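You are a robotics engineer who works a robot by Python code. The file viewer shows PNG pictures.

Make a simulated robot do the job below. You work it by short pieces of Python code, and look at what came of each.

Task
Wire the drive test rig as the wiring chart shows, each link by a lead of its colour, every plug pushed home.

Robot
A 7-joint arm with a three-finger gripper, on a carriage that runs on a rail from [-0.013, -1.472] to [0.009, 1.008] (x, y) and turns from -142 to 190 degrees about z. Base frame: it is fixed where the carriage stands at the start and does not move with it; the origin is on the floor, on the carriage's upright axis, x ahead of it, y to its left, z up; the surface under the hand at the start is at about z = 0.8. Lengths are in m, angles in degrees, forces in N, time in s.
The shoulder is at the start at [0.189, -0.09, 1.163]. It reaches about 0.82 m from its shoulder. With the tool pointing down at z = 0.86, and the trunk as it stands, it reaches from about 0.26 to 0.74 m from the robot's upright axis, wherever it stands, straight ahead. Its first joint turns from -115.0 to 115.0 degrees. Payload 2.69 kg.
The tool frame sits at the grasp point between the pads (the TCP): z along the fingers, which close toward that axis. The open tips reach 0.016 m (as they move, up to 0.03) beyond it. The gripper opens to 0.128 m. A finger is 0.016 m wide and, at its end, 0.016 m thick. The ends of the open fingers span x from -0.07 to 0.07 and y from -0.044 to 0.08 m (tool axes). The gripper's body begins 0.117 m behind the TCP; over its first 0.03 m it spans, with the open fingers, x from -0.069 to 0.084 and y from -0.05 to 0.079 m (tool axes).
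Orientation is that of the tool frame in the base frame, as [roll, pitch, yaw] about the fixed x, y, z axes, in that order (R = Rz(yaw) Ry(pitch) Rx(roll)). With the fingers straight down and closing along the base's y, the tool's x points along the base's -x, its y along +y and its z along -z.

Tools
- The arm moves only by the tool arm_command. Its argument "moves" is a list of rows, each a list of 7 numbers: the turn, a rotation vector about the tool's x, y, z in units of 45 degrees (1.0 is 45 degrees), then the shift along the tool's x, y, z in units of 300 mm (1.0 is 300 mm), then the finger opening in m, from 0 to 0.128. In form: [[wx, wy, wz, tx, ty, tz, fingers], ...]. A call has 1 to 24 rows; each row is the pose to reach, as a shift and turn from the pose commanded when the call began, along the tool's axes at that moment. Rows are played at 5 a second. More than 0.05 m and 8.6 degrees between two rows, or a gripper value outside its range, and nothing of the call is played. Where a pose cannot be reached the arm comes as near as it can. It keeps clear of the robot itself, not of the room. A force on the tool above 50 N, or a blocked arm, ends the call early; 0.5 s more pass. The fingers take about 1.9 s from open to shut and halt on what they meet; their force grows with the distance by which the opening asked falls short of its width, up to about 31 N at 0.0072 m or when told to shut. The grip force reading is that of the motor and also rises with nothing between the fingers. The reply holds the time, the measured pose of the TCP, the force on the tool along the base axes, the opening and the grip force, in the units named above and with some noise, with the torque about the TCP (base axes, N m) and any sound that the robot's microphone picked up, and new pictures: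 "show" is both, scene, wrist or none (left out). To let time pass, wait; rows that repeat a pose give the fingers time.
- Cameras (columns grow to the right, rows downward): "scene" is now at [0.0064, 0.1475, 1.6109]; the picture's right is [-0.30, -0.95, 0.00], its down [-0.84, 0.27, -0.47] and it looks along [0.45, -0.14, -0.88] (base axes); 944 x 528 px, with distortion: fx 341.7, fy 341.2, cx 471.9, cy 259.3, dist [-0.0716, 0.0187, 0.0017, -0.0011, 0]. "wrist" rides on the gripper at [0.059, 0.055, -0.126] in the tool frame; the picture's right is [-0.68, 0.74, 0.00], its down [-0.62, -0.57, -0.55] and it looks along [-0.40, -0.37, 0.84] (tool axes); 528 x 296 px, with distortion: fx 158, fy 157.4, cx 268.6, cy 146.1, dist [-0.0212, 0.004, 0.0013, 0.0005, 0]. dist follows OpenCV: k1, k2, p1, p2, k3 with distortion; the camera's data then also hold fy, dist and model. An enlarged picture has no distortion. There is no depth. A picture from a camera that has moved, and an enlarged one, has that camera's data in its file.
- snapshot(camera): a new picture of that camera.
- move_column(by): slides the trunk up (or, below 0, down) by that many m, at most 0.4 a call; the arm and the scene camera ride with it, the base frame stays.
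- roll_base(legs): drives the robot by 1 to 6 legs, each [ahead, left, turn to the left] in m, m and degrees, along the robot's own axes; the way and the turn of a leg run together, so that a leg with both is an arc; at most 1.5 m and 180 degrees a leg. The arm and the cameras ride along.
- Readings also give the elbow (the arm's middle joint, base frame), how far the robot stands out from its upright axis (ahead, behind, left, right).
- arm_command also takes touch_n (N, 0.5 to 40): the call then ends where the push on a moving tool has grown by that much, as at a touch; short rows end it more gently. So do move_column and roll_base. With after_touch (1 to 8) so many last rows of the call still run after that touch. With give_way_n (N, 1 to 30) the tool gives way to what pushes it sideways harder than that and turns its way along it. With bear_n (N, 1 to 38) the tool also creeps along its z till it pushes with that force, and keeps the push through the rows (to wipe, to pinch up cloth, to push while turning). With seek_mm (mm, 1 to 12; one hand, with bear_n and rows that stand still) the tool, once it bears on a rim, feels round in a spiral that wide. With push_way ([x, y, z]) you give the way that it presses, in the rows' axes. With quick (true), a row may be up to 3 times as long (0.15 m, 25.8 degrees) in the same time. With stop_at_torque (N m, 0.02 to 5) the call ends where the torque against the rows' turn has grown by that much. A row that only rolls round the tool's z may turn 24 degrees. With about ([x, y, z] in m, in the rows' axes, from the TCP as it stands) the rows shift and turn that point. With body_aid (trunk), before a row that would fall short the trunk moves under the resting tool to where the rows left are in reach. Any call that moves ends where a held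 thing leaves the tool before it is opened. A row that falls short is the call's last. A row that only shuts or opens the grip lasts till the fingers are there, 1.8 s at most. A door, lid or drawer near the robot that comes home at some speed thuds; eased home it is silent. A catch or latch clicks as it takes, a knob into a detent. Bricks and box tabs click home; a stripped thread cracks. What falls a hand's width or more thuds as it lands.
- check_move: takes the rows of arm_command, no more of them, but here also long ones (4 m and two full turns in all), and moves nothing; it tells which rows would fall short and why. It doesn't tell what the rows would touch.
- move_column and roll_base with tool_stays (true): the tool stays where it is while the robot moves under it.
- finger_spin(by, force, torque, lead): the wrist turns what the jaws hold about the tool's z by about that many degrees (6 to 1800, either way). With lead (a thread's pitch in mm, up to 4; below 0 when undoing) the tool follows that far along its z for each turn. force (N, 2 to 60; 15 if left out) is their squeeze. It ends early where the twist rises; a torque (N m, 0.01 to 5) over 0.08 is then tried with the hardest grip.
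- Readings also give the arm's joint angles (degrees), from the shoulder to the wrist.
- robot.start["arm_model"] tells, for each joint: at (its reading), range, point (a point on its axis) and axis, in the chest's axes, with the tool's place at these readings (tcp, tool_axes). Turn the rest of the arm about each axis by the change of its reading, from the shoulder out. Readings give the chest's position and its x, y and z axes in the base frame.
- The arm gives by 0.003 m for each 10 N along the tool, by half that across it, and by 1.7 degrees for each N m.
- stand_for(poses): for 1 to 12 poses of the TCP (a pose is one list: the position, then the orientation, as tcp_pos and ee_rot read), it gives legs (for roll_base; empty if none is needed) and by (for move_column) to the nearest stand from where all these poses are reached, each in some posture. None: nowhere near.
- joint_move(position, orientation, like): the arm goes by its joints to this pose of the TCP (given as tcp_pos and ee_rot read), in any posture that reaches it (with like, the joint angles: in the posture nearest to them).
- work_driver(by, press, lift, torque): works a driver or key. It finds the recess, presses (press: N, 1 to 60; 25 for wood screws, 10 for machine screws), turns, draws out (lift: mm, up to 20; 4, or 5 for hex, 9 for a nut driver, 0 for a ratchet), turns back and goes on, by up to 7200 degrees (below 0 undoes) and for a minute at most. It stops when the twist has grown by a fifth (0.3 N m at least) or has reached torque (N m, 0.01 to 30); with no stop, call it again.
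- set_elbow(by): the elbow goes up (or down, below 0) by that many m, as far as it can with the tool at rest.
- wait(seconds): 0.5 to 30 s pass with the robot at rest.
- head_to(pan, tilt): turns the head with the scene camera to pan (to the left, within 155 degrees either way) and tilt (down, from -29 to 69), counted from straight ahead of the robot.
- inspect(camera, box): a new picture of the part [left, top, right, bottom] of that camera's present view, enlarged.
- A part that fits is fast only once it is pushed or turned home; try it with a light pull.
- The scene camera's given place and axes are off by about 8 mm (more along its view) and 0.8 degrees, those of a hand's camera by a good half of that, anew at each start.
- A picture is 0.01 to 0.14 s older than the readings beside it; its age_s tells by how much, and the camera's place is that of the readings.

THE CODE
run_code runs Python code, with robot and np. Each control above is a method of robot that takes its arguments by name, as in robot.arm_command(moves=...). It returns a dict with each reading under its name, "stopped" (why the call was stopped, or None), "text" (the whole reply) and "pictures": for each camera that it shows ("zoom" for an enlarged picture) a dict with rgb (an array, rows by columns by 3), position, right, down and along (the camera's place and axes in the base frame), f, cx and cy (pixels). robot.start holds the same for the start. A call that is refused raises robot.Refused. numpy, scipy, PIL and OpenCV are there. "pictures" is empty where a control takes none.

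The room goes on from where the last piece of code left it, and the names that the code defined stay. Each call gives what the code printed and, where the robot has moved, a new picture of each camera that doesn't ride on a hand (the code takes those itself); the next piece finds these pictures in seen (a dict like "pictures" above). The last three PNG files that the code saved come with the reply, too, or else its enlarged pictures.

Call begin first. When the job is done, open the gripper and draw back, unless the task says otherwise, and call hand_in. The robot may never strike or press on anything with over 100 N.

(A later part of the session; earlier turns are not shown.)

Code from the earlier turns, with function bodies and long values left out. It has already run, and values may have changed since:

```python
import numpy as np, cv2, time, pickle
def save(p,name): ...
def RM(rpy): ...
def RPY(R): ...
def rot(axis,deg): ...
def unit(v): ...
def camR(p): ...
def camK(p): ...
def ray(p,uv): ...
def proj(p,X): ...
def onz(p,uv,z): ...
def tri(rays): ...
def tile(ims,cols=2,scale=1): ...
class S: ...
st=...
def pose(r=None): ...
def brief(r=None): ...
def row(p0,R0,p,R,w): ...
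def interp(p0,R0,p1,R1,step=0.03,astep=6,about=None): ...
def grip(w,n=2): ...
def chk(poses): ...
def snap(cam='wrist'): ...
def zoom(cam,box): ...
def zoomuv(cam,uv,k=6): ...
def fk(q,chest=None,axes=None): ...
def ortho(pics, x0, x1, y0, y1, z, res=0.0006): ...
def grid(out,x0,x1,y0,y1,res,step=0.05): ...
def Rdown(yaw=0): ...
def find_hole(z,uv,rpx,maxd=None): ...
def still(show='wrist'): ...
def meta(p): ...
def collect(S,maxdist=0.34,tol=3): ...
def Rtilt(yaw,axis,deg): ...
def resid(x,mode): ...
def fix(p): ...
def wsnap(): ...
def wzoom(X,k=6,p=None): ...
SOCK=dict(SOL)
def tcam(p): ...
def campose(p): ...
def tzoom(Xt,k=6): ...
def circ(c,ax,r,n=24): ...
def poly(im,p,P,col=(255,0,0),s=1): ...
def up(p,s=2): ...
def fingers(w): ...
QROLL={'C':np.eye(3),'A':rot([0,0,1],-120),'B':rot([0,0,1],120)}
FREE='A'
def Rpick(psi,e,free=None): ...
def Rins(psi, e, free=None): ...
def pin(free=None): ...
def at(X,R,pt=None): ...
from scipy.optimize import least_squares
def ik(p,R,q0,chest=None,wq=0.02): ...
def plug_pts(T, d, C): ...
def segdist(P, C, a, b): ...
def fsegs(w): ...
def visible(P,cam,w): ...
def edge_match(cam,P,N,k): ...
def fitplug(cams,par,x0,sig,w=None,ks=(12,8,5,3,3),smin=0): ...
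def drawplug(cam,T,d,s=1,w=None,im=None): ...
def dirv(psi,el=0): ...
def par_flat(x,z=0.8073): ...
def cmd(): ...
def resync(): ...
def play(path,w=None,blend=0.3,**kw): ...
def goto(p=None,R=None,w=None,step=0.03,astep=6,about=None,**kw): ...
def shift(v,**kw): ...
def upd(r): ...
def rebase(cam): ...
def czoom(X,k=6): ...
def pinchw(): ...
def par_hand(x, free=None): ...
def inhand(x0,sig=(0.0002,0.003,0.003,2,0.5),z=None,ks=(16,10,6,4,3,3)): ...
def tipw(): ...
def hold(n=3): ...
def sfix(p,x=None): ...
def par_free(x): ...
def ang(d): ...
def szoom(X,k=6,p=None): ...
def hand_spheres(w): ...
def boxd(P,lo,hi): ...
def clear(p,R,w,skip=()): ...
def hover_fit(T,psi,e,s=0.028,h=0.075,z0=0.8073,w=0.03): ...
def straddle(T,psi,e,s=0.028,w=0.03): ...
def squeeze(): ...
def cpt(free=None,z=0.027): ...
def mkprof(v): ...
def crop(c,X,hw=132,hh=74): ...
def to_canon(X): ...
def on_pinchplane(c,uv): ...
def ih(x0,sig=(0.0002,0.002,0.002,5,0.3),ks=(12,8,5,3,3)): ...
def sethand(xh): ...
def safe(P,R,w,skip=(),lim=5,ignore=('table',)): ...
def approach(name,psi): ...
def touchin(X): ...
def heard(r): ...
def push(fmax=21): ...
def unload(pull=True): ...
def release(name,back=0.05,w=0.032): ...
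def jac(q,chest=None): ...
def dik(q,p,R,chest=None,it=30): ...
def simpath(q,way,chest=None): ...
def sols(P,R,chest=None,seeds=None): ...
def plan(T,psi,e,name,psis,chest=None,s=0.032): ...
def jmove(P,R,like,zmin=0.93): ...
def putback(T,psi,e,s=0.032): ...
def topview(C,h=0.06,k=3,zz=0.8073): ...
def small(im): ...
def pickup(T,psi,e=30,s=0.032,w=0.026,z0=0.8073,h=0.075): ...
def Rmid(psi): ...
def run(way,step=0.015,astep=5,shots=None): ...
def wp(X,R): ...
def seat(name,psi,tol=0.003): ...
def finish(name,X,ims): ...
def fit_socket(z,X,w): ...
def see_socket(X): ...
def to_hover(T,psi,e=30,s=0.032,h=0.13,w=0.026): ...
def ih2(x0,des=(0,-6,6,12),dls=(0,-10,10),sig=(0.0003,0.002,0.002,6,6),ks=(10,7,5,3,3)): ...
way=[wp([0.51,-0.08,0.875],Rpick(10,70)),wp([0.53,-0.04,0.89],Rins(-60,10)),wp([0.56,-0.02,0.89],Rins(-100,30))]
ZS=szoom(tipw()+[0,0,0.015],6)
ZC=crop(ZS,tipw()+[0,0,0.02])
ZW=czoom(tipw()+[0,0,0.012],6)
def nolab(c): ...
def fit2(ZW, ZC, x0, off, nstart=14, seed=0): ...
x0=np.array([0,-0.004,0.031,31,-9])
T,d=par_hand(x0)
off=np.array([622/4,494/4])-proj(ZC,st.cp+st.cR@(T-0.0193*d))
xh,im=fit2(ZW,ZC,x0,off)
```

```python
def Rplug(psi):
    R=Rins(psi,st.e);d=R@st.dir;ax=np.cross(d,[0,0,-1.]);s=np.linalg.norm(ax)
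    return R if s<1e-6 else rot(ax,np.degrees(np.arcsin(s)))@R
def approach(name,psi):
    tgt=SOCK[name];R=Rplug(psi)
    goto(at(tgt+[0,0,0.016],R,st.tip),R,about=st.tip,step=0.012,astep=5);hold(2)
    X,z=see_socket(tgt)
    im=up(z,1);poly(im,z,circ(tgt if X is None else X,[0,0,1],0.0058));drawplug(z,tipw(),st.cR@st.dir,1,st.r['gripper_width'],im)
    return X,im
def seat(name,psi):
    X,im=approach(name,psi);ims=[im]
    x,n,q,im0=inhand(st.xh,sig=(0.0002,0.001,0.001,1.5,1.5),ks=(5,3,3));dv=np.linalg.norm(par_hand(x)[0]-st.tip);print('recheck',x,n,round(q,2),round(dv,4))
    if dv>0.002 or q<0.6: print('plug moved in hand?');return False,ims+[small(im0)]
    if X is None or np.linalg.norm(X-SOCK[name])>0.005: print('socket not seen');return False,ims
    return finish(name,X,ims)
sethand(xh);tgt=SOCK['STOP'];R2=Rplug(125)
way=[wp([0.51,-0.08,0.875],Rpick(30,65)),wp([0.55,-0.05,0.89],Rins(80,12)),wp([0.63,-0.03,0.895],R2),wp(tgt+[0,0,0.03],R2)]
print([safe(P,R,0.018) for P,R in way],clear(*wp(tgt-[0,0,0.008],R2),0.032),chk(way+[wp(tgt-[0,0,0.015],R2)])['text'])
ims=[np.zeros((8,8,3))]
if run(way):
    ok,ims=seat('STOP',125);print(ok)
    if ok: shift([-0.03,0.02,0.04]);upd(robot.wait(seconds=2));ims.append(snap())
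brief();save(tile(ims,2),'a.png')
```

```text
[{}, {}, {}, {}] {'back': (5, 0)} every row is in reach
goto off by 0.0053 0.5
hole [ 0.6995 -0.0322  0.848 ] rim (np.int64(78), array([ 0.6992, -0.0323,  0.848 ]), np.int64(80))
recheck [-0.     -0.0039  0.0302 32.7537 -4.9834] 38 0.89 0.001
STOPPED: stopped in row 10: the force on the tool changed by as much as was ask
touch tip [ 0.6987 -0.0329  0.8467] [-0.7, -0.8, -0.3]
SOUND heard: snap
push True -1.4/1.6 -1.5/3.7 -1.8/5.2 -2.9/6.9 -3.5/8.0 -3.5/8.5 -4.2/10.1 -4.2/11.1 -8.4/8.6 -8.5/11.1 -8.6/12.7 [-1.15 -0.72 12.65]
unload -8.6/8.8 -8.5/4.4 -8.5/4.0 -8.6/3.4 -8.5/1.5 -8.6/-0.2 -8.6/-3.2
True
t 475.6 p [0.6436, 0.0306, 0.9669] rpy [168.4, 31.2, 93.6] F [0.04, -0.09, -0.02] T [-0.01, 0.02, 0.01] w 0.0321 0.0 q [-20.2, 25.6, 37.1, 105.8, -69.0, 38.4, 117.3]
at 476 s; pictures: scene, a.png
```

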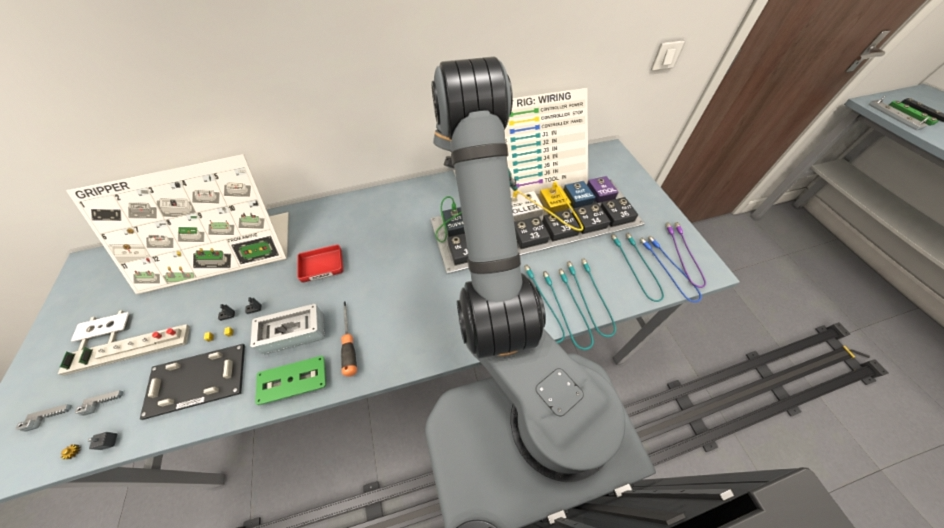

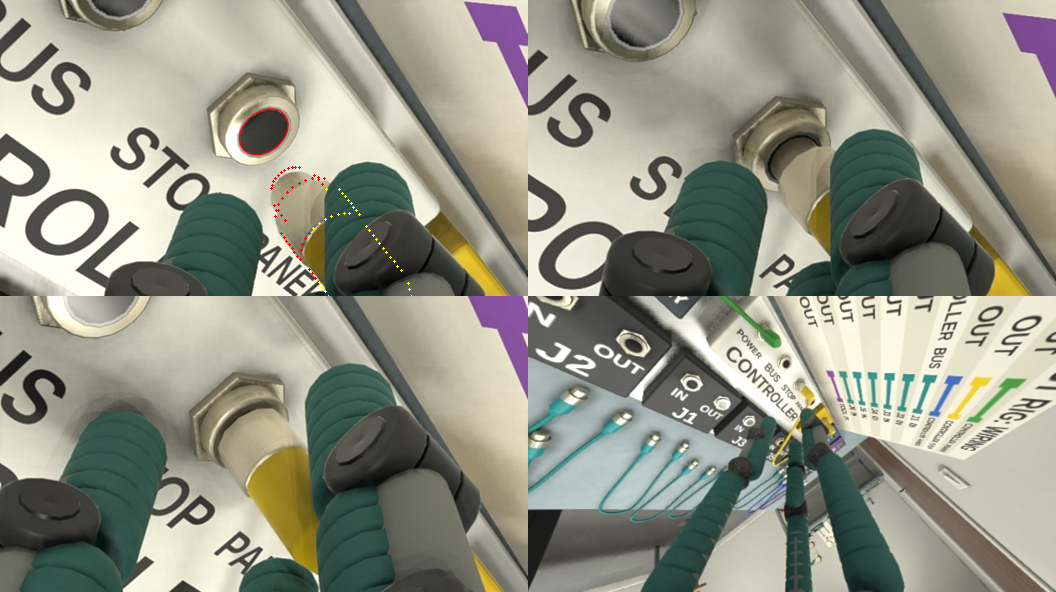

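```python
def roll_to(y):
    y0=st.r['robot x, y, heading'][1];h=st.r['robot x, y, heading'][2]
    r=upd(robot.roll_base(legs=[[0,float(y-y0),0]]));resync();print(r['robot x, y, heading']);return r
def look_rig(C=(0.58,-0.12,0.84),k=2.7):
    p=sfix(snap('scene'));v=np.array(C)-p['position'];pan=np.degrees(np.arctan2(v[1],v[0]));tilt=np.degrees(np.arctan2(-v[2],np.hypot(v[0],v[1])))
    upd(robot.head_to(pan=float(pan*0.3),tilt=float(tilt)));return szoom(C,k)
R=Rins(60,0);goto([0.52,-0.03,1.0],Rins(100,10));goto([0.42,-0.30,1.0],R,astep=7);brief()
roll_to(-0.07);save(look_rig(),'a.png')
```

```text
t 479.6 p [0.4195, -0.3022, 1.0007] rpy [-179.5, 0.1, 30.3] F [1.0, 0.2, -0.1] T [0.0, 0.0, -0.02] w 0.0321 0.1 q [31.7, 26.6, 40.3, 76.3, -21.3, 75.3, 70.0]
[0.0009, -0.0669, -0.5]
at 483 s; pictures: scene, a.png
```

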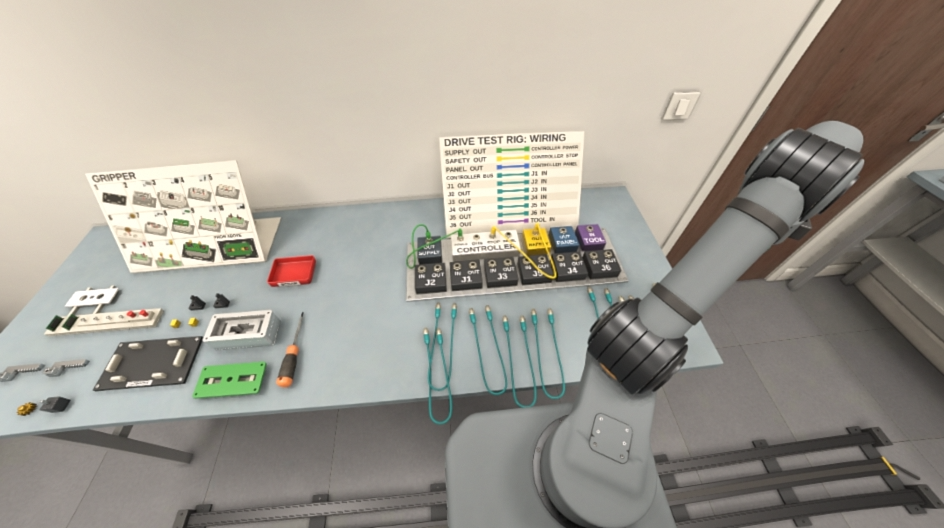

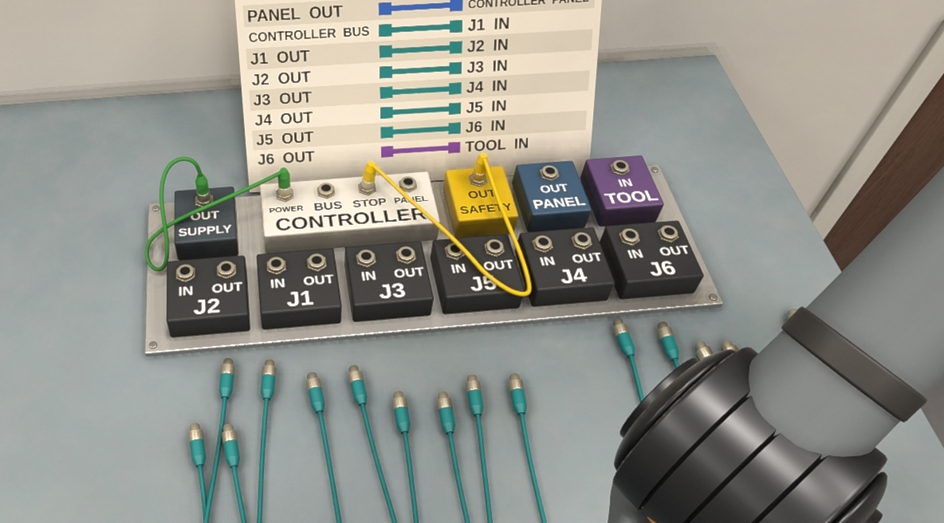

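```python
a=szoom([0.68,0.11,0.87],6);b=szoom([0.65,-0.11,0.87],6)
save(tile([crop(a,[0.68,0.12,0.87],264,148),crop(b,[0.65,-0.11,0.87],264,200)],2),'a.png')
R=Rins(75,0);goto([0.40,-0.40,0.93],R,w=0.02);hold(2);brief()
zs=[czoom([x_,-0.43,0.805],2.4) for x_ in (0.47,0.30)]
b_=(0.22,0.54,-0.55,-0.25);save(grid(ortho([rebase(snap())]+zs[::-1],*b_,0.806,0.0005),*b_,0.0005),'b.png')
```

```text
t 484.6 p [0.4025, -0.4007, 0.9308] rpy [-180.0, 0.2, 45.0] F [0.04, -0.37, 0.13] T [0.02, -0.01, -0.04] w 0.0204 0.1 q [16.1, 39.6, 32.5, 112.8, -10.9, 40.2, 68.9]
at 485 s; pictures: scene, a.png, b.png
```

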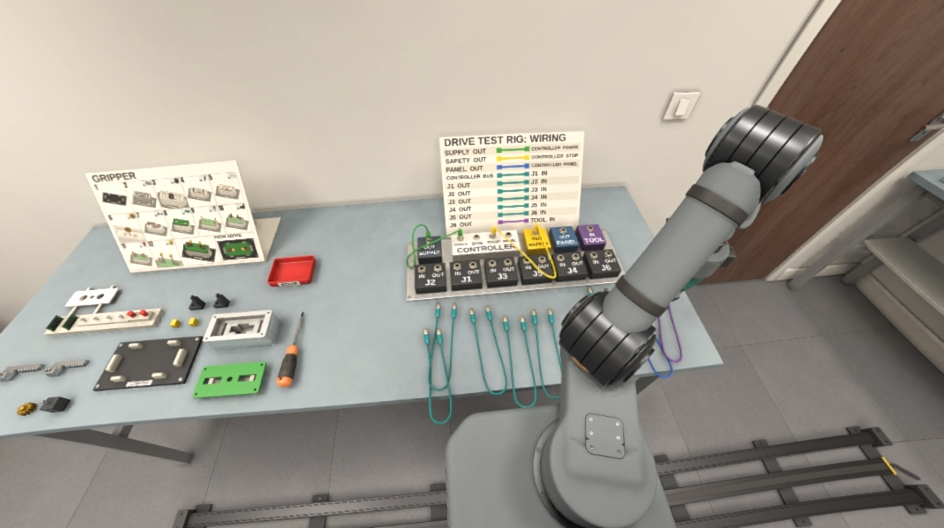

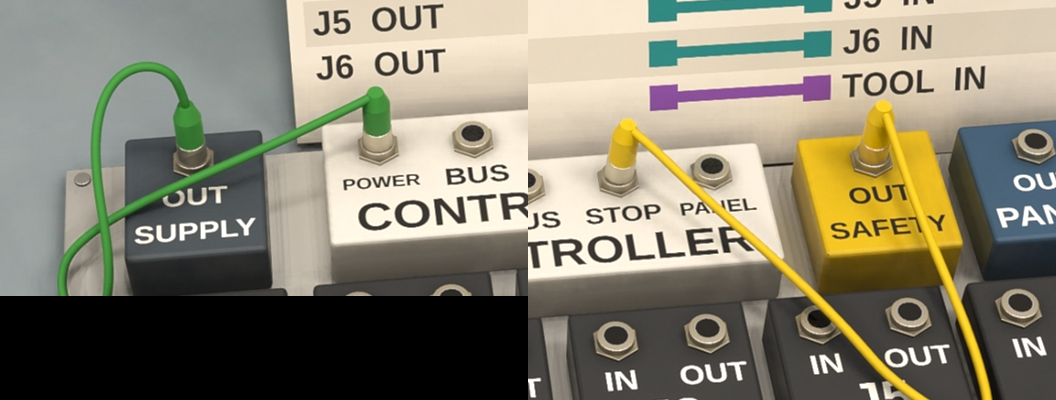

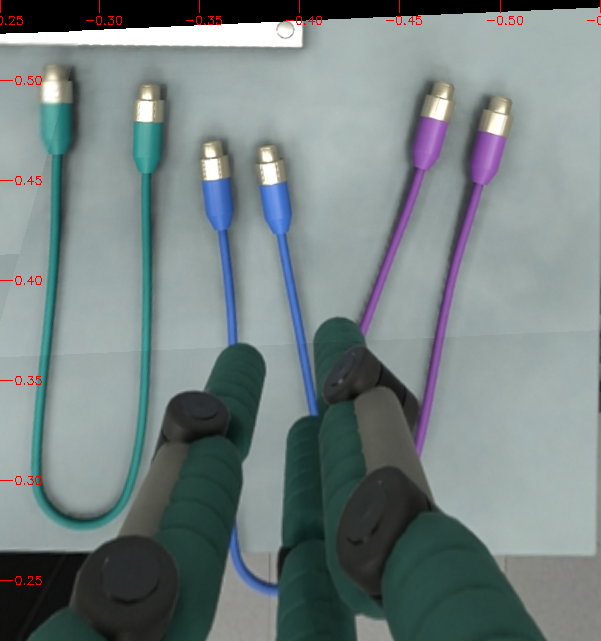

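```python
def carry_way(T,psi,e,tgt,ps,tip,zc=0.872):
    # ps: lean azimuth, continuous from psi
    n=max(1,int(np.ceil(abs(ps-psi)/60)));p0=np.array([T[0],T[1],zc]);p1=np.array([tgt[0],tgt[1],max(zc,0.875)])
    f=lambda X,R:(at(X,R,tip),R)
    way=[f(p0+0.05*(p1-p0),Rpick(psi+0.15*(ps-psi),65))]
    for i in range(1,n+1):
        u=i/n;way.append(f(p0+(0.05+0.55*u)*(p1-p0),Rins(psi+(0.15+0.85*u)*(ps-psi),e*(u if n>1 else 1))))
    way.append(f(p1,Rins(ps,e)));return way
def plan(T,psi,e,name,psis,ycs,s=0.032,top=6):
    T=np.array([T[0],T[1],T[2] if len(T)>2 else 0.8073]);d=dirv(psi);R=Rpick(psi,e);P=at(T-s*d+[0,0,0.0045],R);tip=par_hand([0,-0.0045,s,e,0])[0];res=[]
    for yc in ycs:
        ch=np.array(st.r['chest position']);ch[1]=yc;W=P-0.28*R[:,2]-ch;az=-np.degrees(np.arctan2(W[1],W[0]-0.06))
        for q in sols(P+[0,0,0.07],R,ch,seeds=((0.15*az,1.05*az),)):
            for ps in psis:
                way=[(P,R),(P+[0,0,0.03],R)]+carry_way(T,psi,e,SOCK[name],ps,tip)+[(at(SOCK[name]-[0,0,0.01],Rins(ps,e),tip),Rins(ps,e))]
                Q,err,m=simpath(q,way,ch)
                if err<1e-3: res.append((round(min(m.min(),2*np.abs(Q[:,5]).min())),yc,ps,np.round(q),np.round(Q[-1])))
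    res.sort(key=lambda r:-r[0])
    for r_ in res[:top]: print(r_)
    return res
t0=time.time();res=plan([0.471,-0.356],5,30,'PANEL',(-110,-135),(-0.07,-0.62));print(time.time()-t0)
```

```text
(12, -0.62, -110, array([  31., -123.,   60.,  115., -110.,   70.,    5.]), array([  0., -29.,  65.,  64.,  28.,  39., -51.]))
(5, -0.62, -135, array([  31., -123.,   60.,  115., -110.,   70.,    5.]), array([-10., -23.,  57.,  84.,  30.,  13., -17.]))
(4, -0.07, -110, array([-42., 130.,  68.,  86., -86., -77., -99.]), array([  20.,   13.,   76.,   39., -123.,  -89.,  123.]))
(2, -0.07, -110, array([   3.,   93.,   60.,  120.,  -82.,  -71., -130.]), array([  25.,    6.,   75.,   41., -124.,  -87.,  123.]))
(1, -0.07, -135, array([-42., 130.,  68.,  86., -86., -77., -99.]), array([   4.,   33.,   61.,   73., -124.,  -58.,  114.]))
10.039072751998901
at 485 s; pictures: none, as the robot has not moved
```

```python
goto([0.48,-0.15,1.03],Rins(75,0),w=0.022);roll_to(-0.68);brief()
T=np.array([0.471,-0.356,0.8073]);psi=5;e=30;R=Rpick(psi,e);P=at(T-0.032*dirv(psi),R)
jmove(P+[0,0,0.18],R,[-5,-85,50,110,-115,70,0],0.9)
tip=par_hand([0,-0.0045,0.032,e,0])[0]
print(chk([(P,R)]+carry_way(T,psi,e,SOCK['PANEL'],-110,tip)+[(at(SOCK['PANEL']-[0,0,0.015],Rins(-110,e),tip),Rins(-110,e))])['text'][:300])
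x,nn,q,i1=hover_fit(T,psi,e,s=0.032,w=0.022);brief();save(tile([i1,snap()],2),'a.png')
```

```text
[-0.009, -0.6793, -1.0]
t 490.6 p [0.4754, -0.7659, 1.029] rpy [179.9, 0.0, 44.6] F [-0.2, -0.5, -0.3] T [-0.05, 0.03, -0.03] w 0.0218 0.1 q [-11.6, 34.1, 10.9, 119.5, -15.3, 57.8, 96.5]
joint path: lowest 0.964 xmax 0.607 [  -3.  -93.   38.  129. -102.   72.   -6.]
t 494.7 p [0.4237, -0.3597, 1.0061] rpy [-139.0, -49.0, -44.0] F [-0.1, -1.2, -0.8] T [-0.02, -0.05, 0.0] w 0.0218 0.0 q [-12.6, -83.7, 35.8, 134.5, -103.8, 71.5, -1.2]
every row is in reach
fit [ 0.4716 -0.3533  7.7673] 87 0.896551724137931
t 496.7 p [0.4251, -0.361, 0.9008] rpy [-139.5, -48.4, -43.7] F [-0.14, 0.03, -0.05] T [0.02, -0.03, -0.01] w 0.0218 0.0 q [-9.1, -86.9, 58.5, 126.4, -112.2, 70.3, 16.3]
at 497 s; pictures: scene, a.png
```

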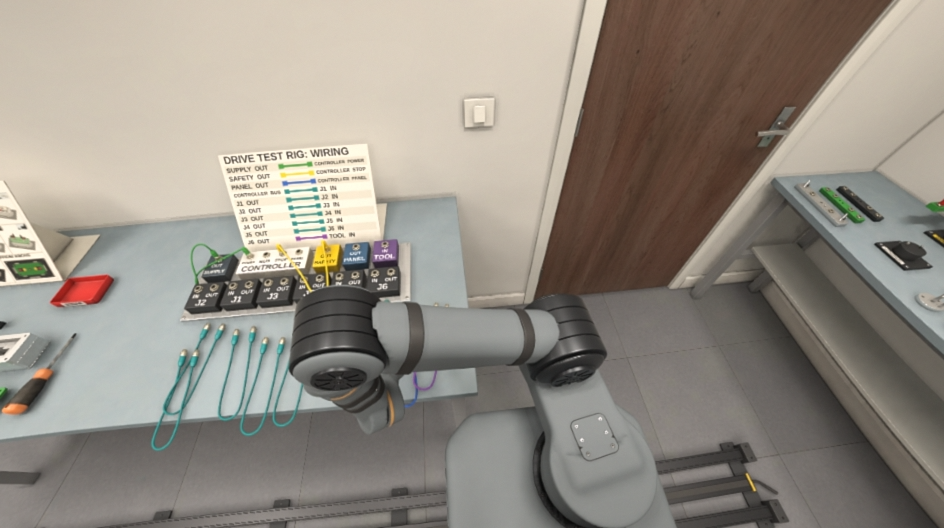

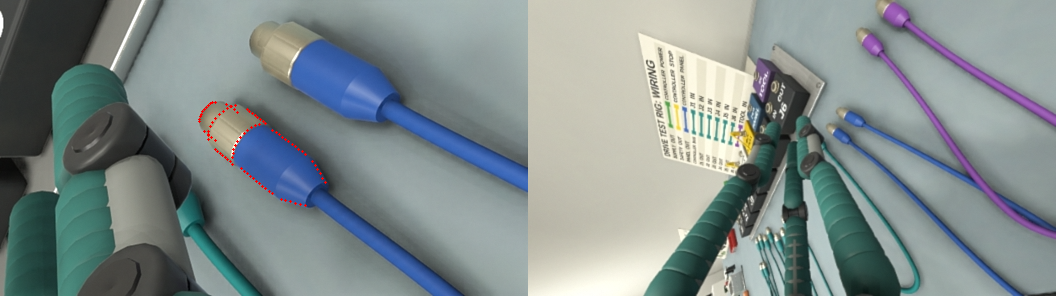

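```python
def squeeze():
    if st.w>0.0249:
        grip(0.022);shift([0,0,-0.006],step=0.0005,touch_n=2.5,blend=0)
    r=grip(0.0,3);print('w',r['gripper_width'],r['gripper_force'],'pinch',pinchw());return r
def ih(x0,sig=(0.0002,0.002,0.002,4,2),ks=(8,5,3,3)):
    res=[];z=tzoom(par_hand(x0)[0]-0.014*par_hand(x0)[1],6);z=tcam(z);w=st.r['gripper_width'];rng=np.random.default_rng(1)
    for it in range(10):
        xx=np.array(x0,float)+(rng.normal(size=5)*[0,0.001,0.0015,2,3] if it else 0)
        x,n,q=fitplug([z],par_hand,xx,sig,w,ks=ks);res.append((n*q*q-0.5*np.sum(((x-x0)/np.array([1,0.002,0.003,4,4]))**2),x,n,q))
    res.sort(key=lambda o:-o[0]);_,x,n,q=res[0]
    T,d=par_hand(x);Q=QROLL[FREE];Tc=T@Q;dc=d@Q
    s=(Tc[1]+0.0086)/dc[1];st.margin=Tc@dc-np.array([0,0.0252,0.029])@dc;st.q=q
    print('inhand',x,n,round(q,2),'tip',Tc,'contact s %.4f margin %.4f'%(s,st.margin),'| 2nd',res[1][1][3:],round(res[1][3],2))
    return x,drawplug(z,T,d,s=2,w=w)
grip(0.03);xh,ims=pickup([x[0],x[1]],x[2],w=0.0235);brief();save(tile(ims,2),'a.png')
```

```text
fit [ 0.4714 -0.3553  7.9503] 86 0.9186046511627907
STOPPED: stopped in row 19: the force on the tool changed by as much as was ask
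pinch rel [-0.0011  0.0002  0.0048] [0.7, 0.7, 1.1]
w 0.018 31.0 pinch [ 0.4385 -0.3595  0.8121]
STOPPED: stopped in row 2: the held thing left the tool; the commanded pose is 
inhand [-0.     -0.0033  0.0346 28.9159  5.3312] 11 0.73 tip [0.0032 0.0052 0.0538] contact s 0.0286 margin 0.0123 | 2nd [33.3951 -7.1078] 0.62
t 509.2 p [0.4236, -0.3619, 0.8557] rpy [-139.5, -48.5, -40.9] F [0.04, 0.11, -0.22] T [-0.01, -0.01, -0.01] w 0.0024 30.9 q [-6.9, -89.3, 67.8, 122.6, -118.2, 71.4, 22.1]
at 509 s; pictures: scene, a.png
```

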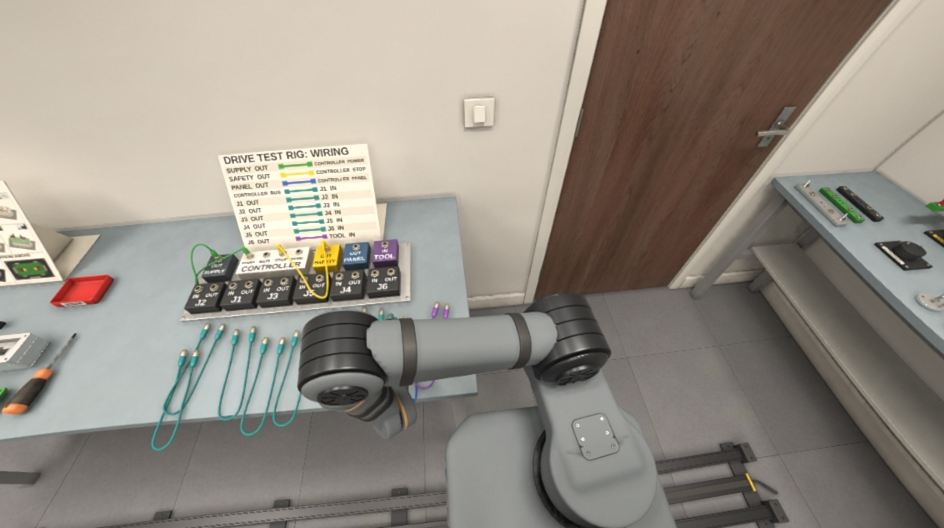

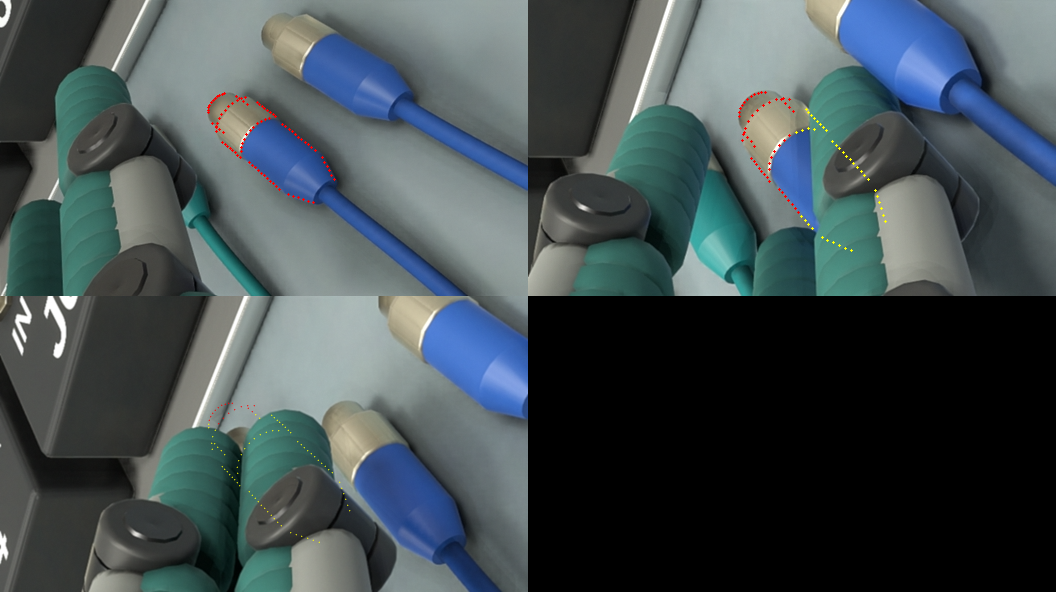

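```python
def squeeze():
    if st.w>0.0249: grip(0.022)
    shift([0,0,-0.006],step=0.0005,touch_n=3,blend=0);zt=pinchw()[2]
    r=play([(st.cp+[0,0,-0.002],st.cR)]*3,blend=0);F0=r['mean force']
    r=grip(0.0,3);print('w',r['gripper_width'],r['gripper_force'],'touch z',round(zt,4),F0,r['mean force']);return r
def pickup(T,psi,e=36,s=0.0335,w=0.026,z0=0.8073,h=0.075):
    T=np.array([T[0],T[1],z0])
    x,nn,q,i1=hover_fit(T,psi,e,s=s,h=h,w=w,z0=z0);ims=[i1]
    if not(q>0.7 and nn>35 and np.linalg.norm(x[:2]-T[:2])<0.01): print('poor fit');return None,ims
    T,d=par_flat(x,z0);psi=x[2];R=Rpick(psi,e);bad=safe(at(T-s*d+[0,0,0.0045],R),R,w,ignore=('table','plate') if z0<0.82 else ('table','front','back'),lim=3)
    if bad: print('no room',bad);return None,ims
    straddle(T,psi,e,s=s,w=w);z=czoom(T-0.015*d,6);ims.append(drawplug(z,T,d,w=w))
    st.last=(T,psi,e,s)
    if abs(pinchw()[2]-z0-0.005)>0.003: print('wrong height');return None,ims
    return lift_check(ims,e,s)
def lift_check(ims,e,s):
    r=squeeze()
    if not 0.016<r['gripper_width']<0.0205: print('wrong width');return None,ims+[snap()]
    r=shift([0,0,0.025],step=0.004,blend=0);hold()
    if r['stopped'] or st.r['gripper_width']<0.016: print('lost it');return None,ims+[snap()]
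    xh,im=ih([0,-0.0035,s+0.001,e,0]);sethand(xh);ims.append(small(im));return xh,ims
grip(0.026);T,psi=st.last[:2];xh,ims=pickup(T,psi);brief();save(tile(ims,2),'a.png')
```

```text
fit [ 0.4691 -0.3569  2.6326] 87 0.9310344827586207
STOPPED: stopped in row 18: the force on the tool changed by as much as was ask
pinch rel [ 0.0009 -0.0003  0.0044] [-0.5, 0.7, 1.4]
STOPPED: stopped in row 6: the force on the tool changed by as much as was aske
w 0.0184 30.6 touch z 0.8113 [0.32, 0.1, 5.58] [-0.07, 0.36, 3.46]
inhand [-0.     -0.0036  0.0337 37.4036 -0.2449] 49 0.78 tip [-0.0002  0.009   0.051 ] contact s 0.0290 margin 0.0076 | 2nd [35.6636 -1.7621] 0.8
t 524.5 p [0.4221, -0.3585, 0.8541] rpy [-144.9, -44.6, -42.1] F [-0.04, -0.06, -0.24] T [-0.02, 0.0, 0.02] w 0.0184 30.4 q [-9.4, -84.1, 63.7, 120.9, -110.7, 63.9, 18.5]
at 525 s; pictures: scene, a.png
```

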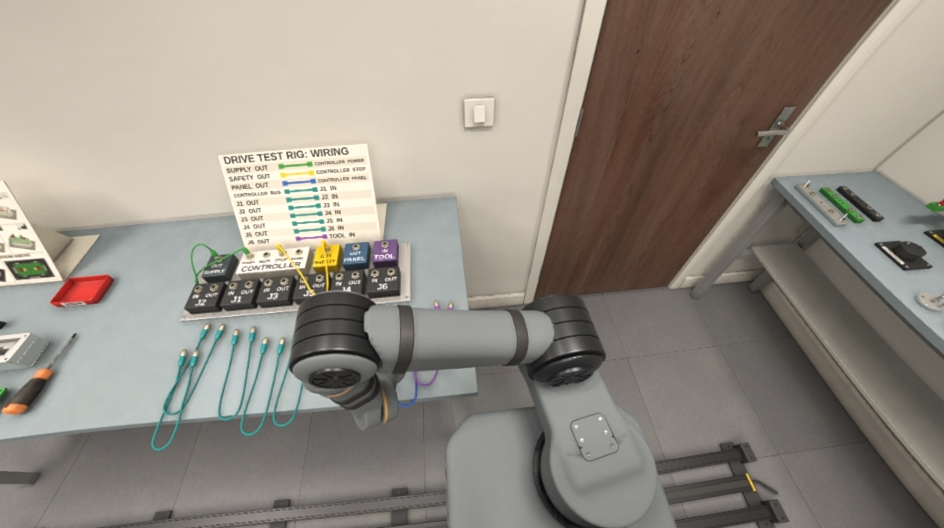

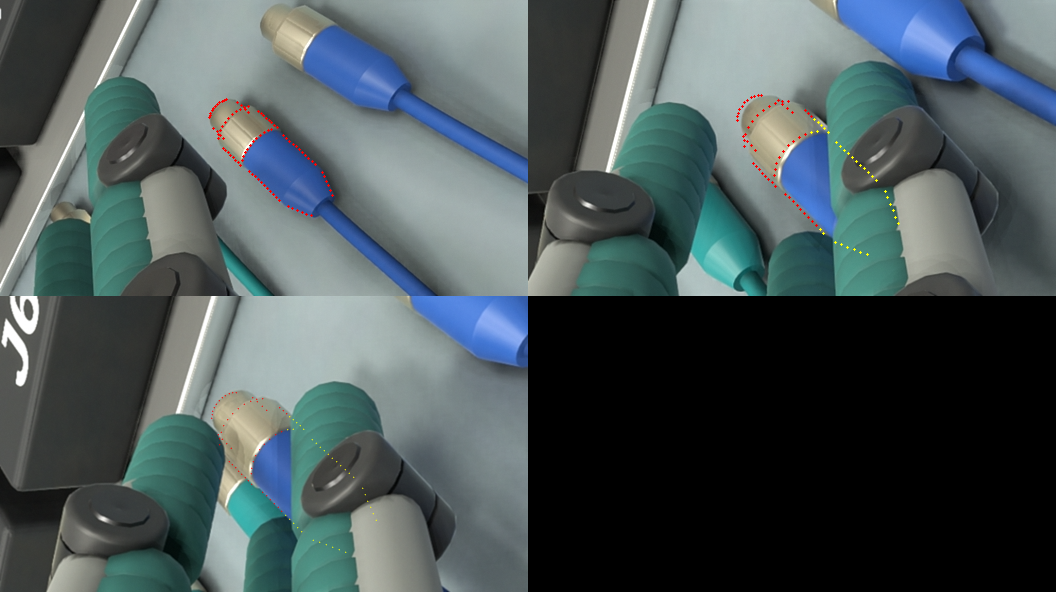

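```python
def seat(name,psi):
    x,im0=ih(st.xh,sig=(0.0002,0.0015,0.0015,2,1.5));dv=np.linalg.norm(par_hand(x)[0]-st.tip)
    if dv>0.003 or st.q<0.6 or abs(x[3]-st.e)>5: print('plug moved in hand?',dv);return False,[small(im0)]
    sethand(st.xh+(x-st.xh)*0.6)
    X,im=approach(name,psi);ims=[im]
    if X is None or np.linalg.norm(X-SOCK[name])>0.005: print('socket not seen');return False,ims
    return finish(name,X,ims)
def carry(name,ps,zc=0.872,shots=None):
    T=tipw();psi=ang(st.cR@st.dir)[0];ps=ps+360*round((psi+np.sign(ps-psi)*90-ps)/360) if abs(ps-psi)>270 else ps
    way=carry_way(T,psi,st.e,SOCK[name],ps,st.tip,zc);R=Rplug(ps);way[-1]=wp(SOCK[name]+[0,0,max(0.027,zc-0.848)],R)
    bad=[safe(P,R_,0.018) for P,R_ in way];fin=safe(*wp(SOCK[name]-[0,0,0.008],R),0.03,ignore=('table','front','back'))
    c=chk(way+[wp(SOCK[name]-[0,0,0.015],R)])
    if any(bad) or fin or 'every row' not in c['text']: print(bad,fin,c['text'][:300]);return False
    return run(way,shots=shots)
sh=[];ims=[]
if carry('PANEL',-110,shots=sh):
    ok,ims=seat('PANEL',-110);print(ok)
    if ok: shift([-0.03,-0.02,0.04]);upd(robot.wait(seconds=2));ims.append(snap())
brief();save(tile(sh[1:3]+ims,2),'a.png')
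```

```text
inhand [-0.     -0.0037  0.0336 38.3772 -0.2815] 50 0.9 tip [-0.0002  0.0094  0.0507] contact s 0.0289 margin 0.0072 | 2nd [38.1771 -0.8783] 0.9
hole [ 0.6953 -0.2474  0.848 ] rim (np.int64(69), array([ 0.6954, -0.2476,  0.848 ]), np.int64(80))
STOPPED: stopped in row 9: the force on the tool changed by as much as was aske
touch tip [ 0.6968 -0.2482  0.8468] [1.4, 0.1, 0.8]
SOUND heard: snap
push True -1.1/2.2 -1.4/3.5 -2.6/5.2 -2.7/5.7 -4.1/7.2 -4.3/8.4 -4.3/9.5 -4.8/10.8 -5.0/11.6 -9.1/8.7 -9.3/9.9 -9.4/11.9 [-0.58 -0.42 11.87]
unload -9.4/8.5 -9.4/5.4 -9.3/2.5 -9.3/0.9 -9.4/-0.8 -9.4/-3.6
True
t 558.4 p [0.6469, -0.3199, 0.9637] rpy [158.8, 32.3, -146.2] F [-0.12, 0.1, -0.08] T [0.01, 0.01, 0.0] w 0.0316 0.1 q [-9.4, -16.6, 46.1, 90.5, 53.9, 33.8, -76.1]
at 558 s; pictures: scene, a.png
```

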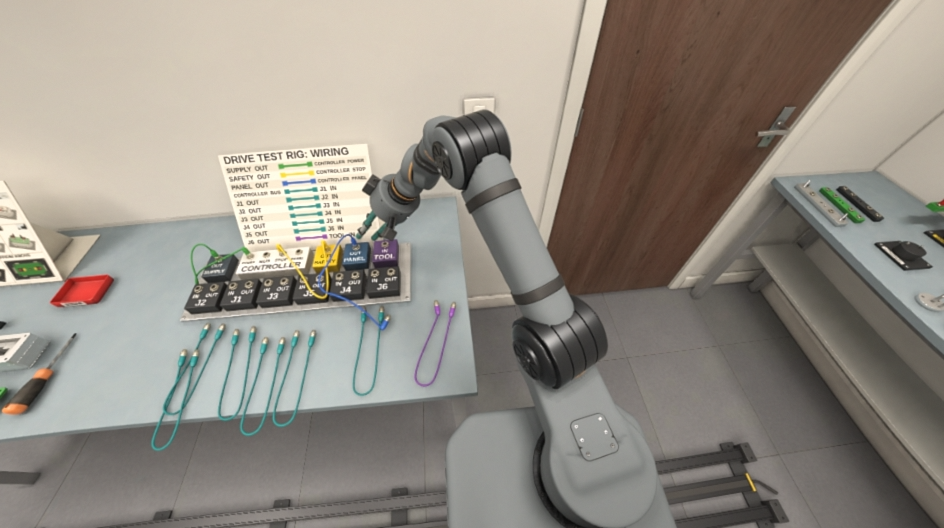

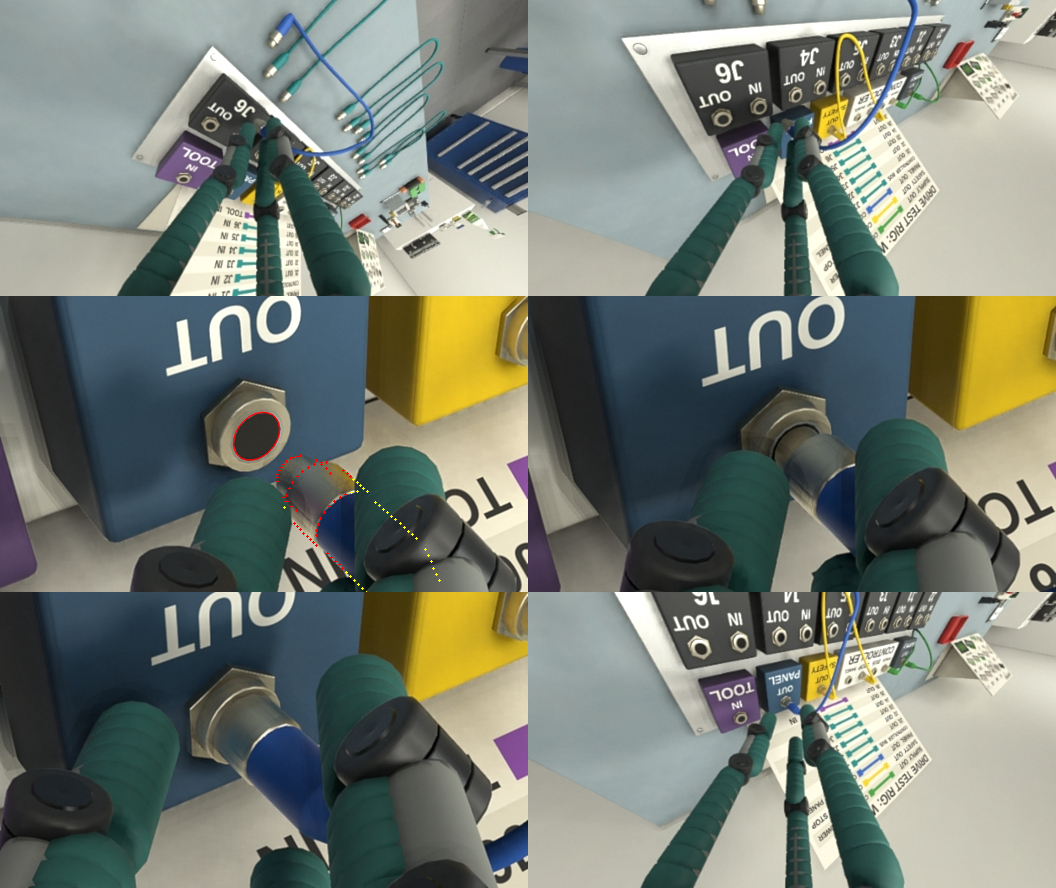

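```python
a=szoom([0.58,-0.26,0.84],4.5)
goto([0.58,-0.40,1.0],Rins(-90,15));goto([0.47,-0.39,0.95],Rins(-45,0),w=0.026);upd(robot.wait(seconds=1.5));brief()
z,o=topview([0.47,-0.33],0.07,3)
save(a,'b.png');save(np.hstack([z['rgb'],o[:296]]),'a.png')
```

```text
t 563.6 p [0.4697, -0.3888, 0.9506] rpy [180.0, 0.0, -75.2] F [0.07, 0.04, 0.14] T [0.01, 0.02, -0.02] w 0.0255 0.1 q [-18.7, -24.8, 31.9, 106.4, -12.8, 48.5, -74.8]
at 564 s; pictures: scene, b.png, a.png
```

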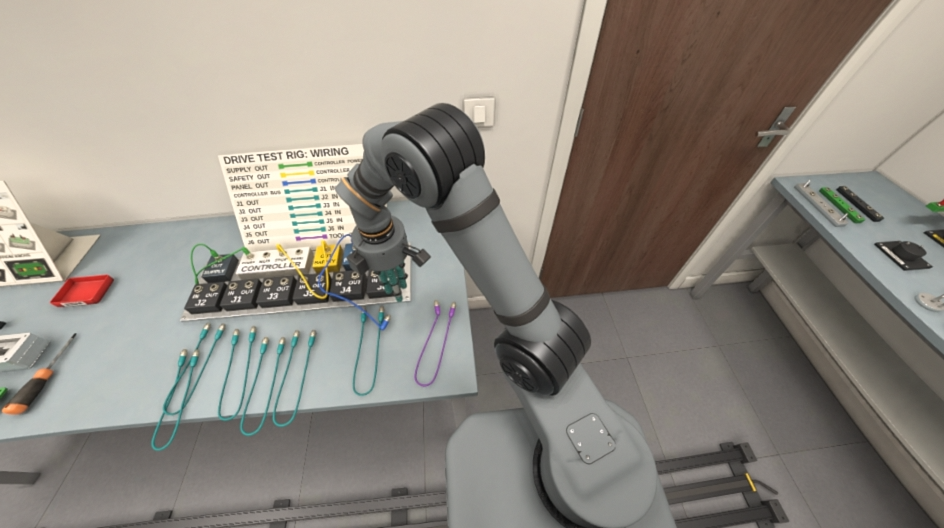

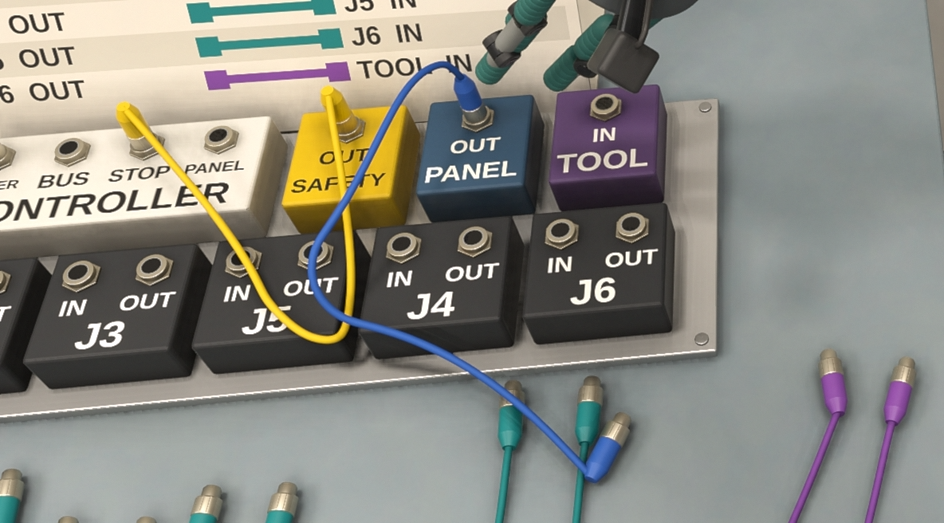

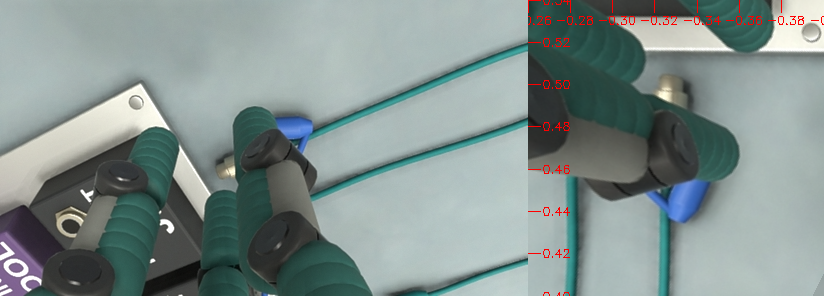

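```python
def pull_back(y,xb,dist,R):
    # xb: x of the inner edge of the bend
    P=np.array([xb+0.04,y,0.86]);c=chk([(P,R),(P+[0,0,-0.035],R),(P+[-0.023-dist,0,-0.035],R)])
    if 'every row' not in c['text']: print(c['text'][:300]);return
    goto(P+[0,0,0.04],R,w=0.003);goto(P+[0,0,-0.02],step=0.012);shift([0,0,-0.017],step=0.001,touch_n=2.5,blend=0);print(st.cp)
    if st.cp[2]<0.8315:
        shift([0,0,0.0008],blend=0);shift([-0.023-dist,0,0],step=0.005,touch_n=5,blend=0);print(st.cp);shift([0.004,0,0.005])
    shift([0,0,0.05],step=0.012)
pull_back(-0.294,0.279,0.065,Rins(-30,0))
R=Rpick(-25,45);P=at([0.45,-0.34,0.90],R);print(chk([(P,R)])['text'][:200])
goto([0.36,-0.32,0.93]);goto(P,R,w=0.026,astep=7);upd(robot.wait(seconds=1.5));brief()
z,o=topview([0.46,-0.33],0.07,3);save(np.hstack([z['rgb'],o[:296]]),'a.png')
```

```text
STOPPED: stopped in row 17: the force on the tool changed by as much as was ask
[ 0.318  -0.2927  0.8268]
[ 0.23   -0.2927  0.8276]
every row is in reach
t 582.2 p [0.4425, -0.3365, 0.9201] rpy [-153.5, -37.4, -64.0] F [0.18, -0.04, -0.1] T [-0.01, -0.05, 0.01] w 0.0257 0.0 q [-35.0, -42.6, 47.3, 112.2, -77.5, 60.7, -12.1]
at 582 s; pictures: scene, a.png
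```

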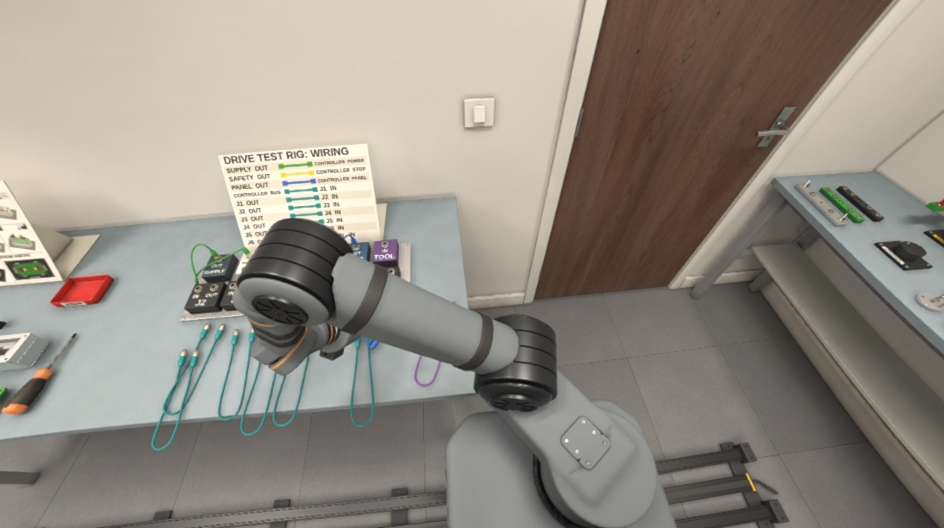

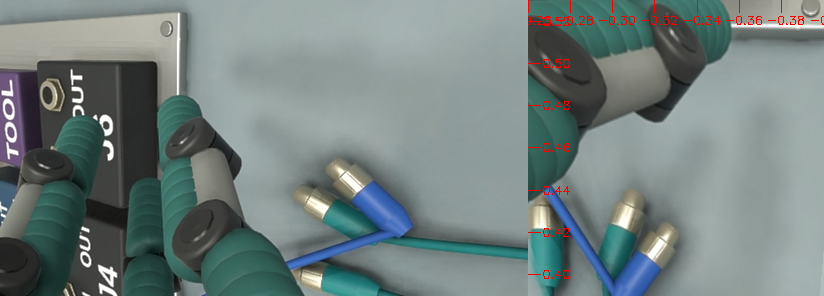

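```python
HUE={'blue':(104,122,110),'yellow':(20,32,120),'green':(45,68,110),'purple':(132,155,80),'teal':(82,95,130)}
def cmask(c,col):
    h=cv2.cvtColor(np.asarray(c['rgb']).astype('uint8'),cv2.COLOR_RGB2HSV);a,b,s=HUE[col]
    m=(h[...,0]>=a)&(h[...,0]<=b)&(h[...,1]>=s)&(h[...,2]>35);return m
def cloud(views,col,lo,hi,res=0.002):
    g=np.stack(np.meshgrid(*[np.arange(a,b,res) for a,b in zip(lo,hi)],indexing='ij'),-1).reshape(-1,3)
    for vs in views:
        ok=np.zeros(len(g),bool)
        for c in vs:
            m=cmask(c,col);Xc=(g-np.array(c['position']))@camR(c);u=np.round(Xc[:,0]/Xc[:,2]*c['f']+c['cx']).astype(int);v=np.round(Xc[:,1]/Xc[:,2]*c['f']+c['cy']).astype(int)
            ins=(u>=0)&(v>=0)&(u<m.shape[1])&(v<m.shape[0])&(Xc[:,2]>0);ok[ins]|=m[v[ins],u[ins]]
        g=g[ok]
    return g
V=[];R=Rins(-30,0)
for P in ([0.40,-0.22,0.95],[0.47,-0.20,0.95],[0.47,-0.27,0.95]):
    goto(P,R,w=0.02,astep=7);hold(2);V.append([czoom([0.46,-0.27,0.82],2.2)])
g=cloud(V,'blue',[0.37,-0.35,0.80],[0.56,-0.17,0.89],0.0015)
for x_ in np.arange(0.38,0.56,0.015):
    s=g[np.abs(g[:,0]-x_)<0.003]
    if len(s): print(round(x_,3),np.median(s,0),s.std(0)[1:],len(s))
save(tile([v[0] for v in V],2),'a.png')
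```

```text
0.395 [ 0.3955 -0.308   0.812 ] [0.0046 0.0103] 881
0.41 [ 0.409  -0.293   0.8127] [0.0099 0.0067] 250
0.425 [ 0.424  -0.2825  0.8195] [0.0016 0.0067] 159
0.44 [ 0.439  -0.2735  0.8255] [0.0016 0.0065] 143
0.455 [ 0.4555 -0.2645  0.8345] [0.0017 0.0059] 131
0.47 [ 0.4705 -0.254   0.8435] [0.0018 0.006 ] 141
0.485 [ 0.4855 -0.2405  0.8555] [0.0021 0.0061] 161
0.5 [ 0.5005 -0.221   0.8735] [0.0032 0.0071] 247
0.515 [ 0.5125 -0.203   0.8832] [0.0014 0.0045] 20
at 588 s; pictures: scene, a.png
```

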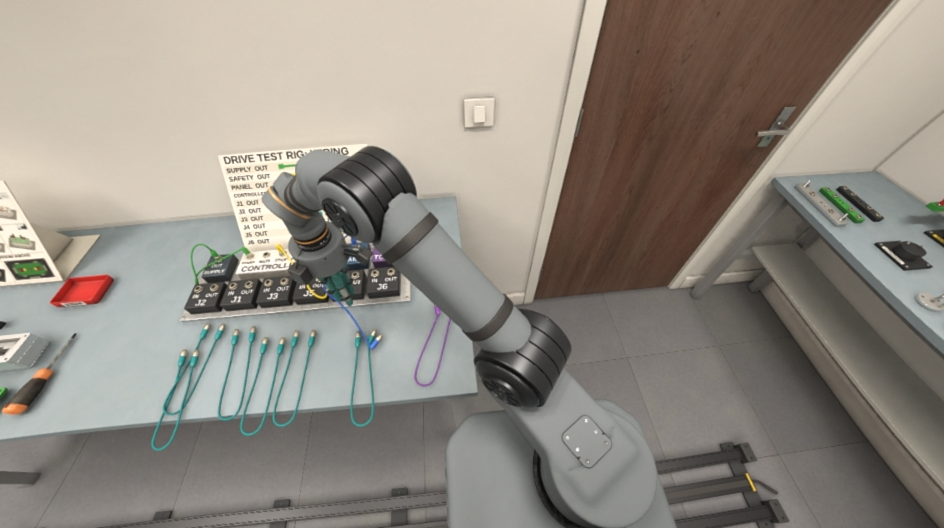

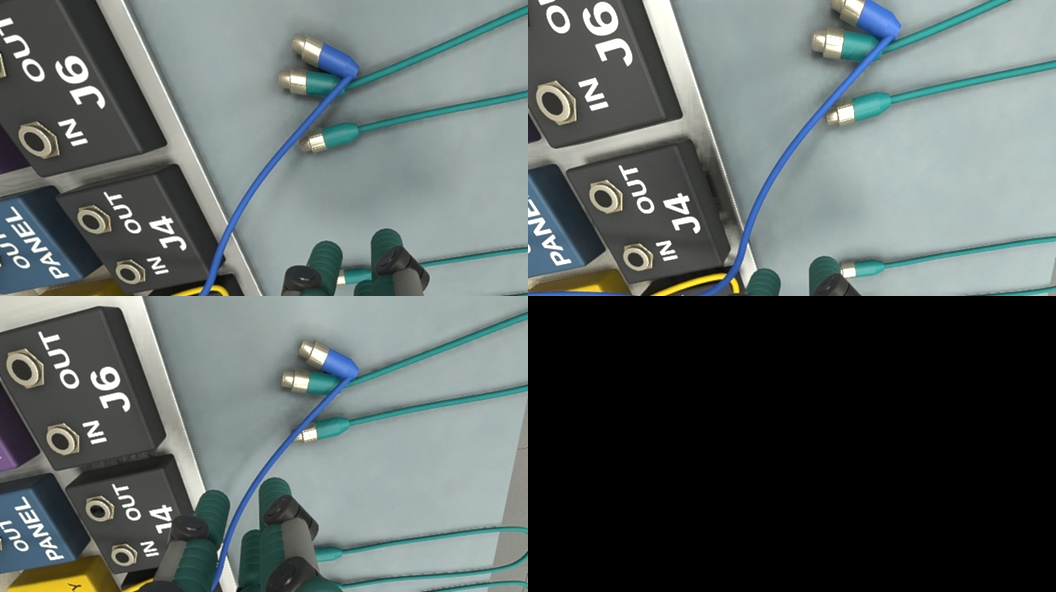

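```python
Gp=np.array([0.455,-0.2645,0.8345]);az=32
R=Rins(az-90,0)   # single finger on the cable's right side
print(RPY(R),chk([(Gp+[0,0,0.06],R),(Gp+[0,0,0.016],R)])['text'][:100])
goto(Gp+[0,0,0.06]+0.004*dirv(az+90),R,w=0.03);goto(Gp+[0,0,0.016]+0.004*dirv(az+90),step=0.006,touch_n=3);z0=czoom(Gp,4)
grip(0.016);grip(0.0,3);brief();z1=czoom(Gp,4)
shift([0,0,0.075],step=0.006);upd(robot.wait(seconds=2));brief()
save(tile([z0,z1,czoom([0.41,-0.29,0.86],2.5),snap()],2),'a.png')
```

```text
[-180.    0.  -88.] every row is in reach
t 593.5 p [0.4542, -0.2604, 0.8514] rpy [179.7, -0.1, -87.8] F [-0.05, -0.16, -0.16] T [0.01, 0.04, -0.01] w 0.0058 31.2 q [-33.3, -19.1, 55.6, 85.0, -11.9, 46.0, -52.8]
t 598.6 p [0.4528, -0.261, 0.9262] rpy [179.7, -0.1, -87.8] F [0.26, 0.05, -0.18] T [-0.03, 0.0, -0.01] w 0.0058 30.9 q [-33.4, -19.1, 45.8, 84.8, -15.4, 57.9, -56.2]
at 599 s; pictures: scene, a.png
```

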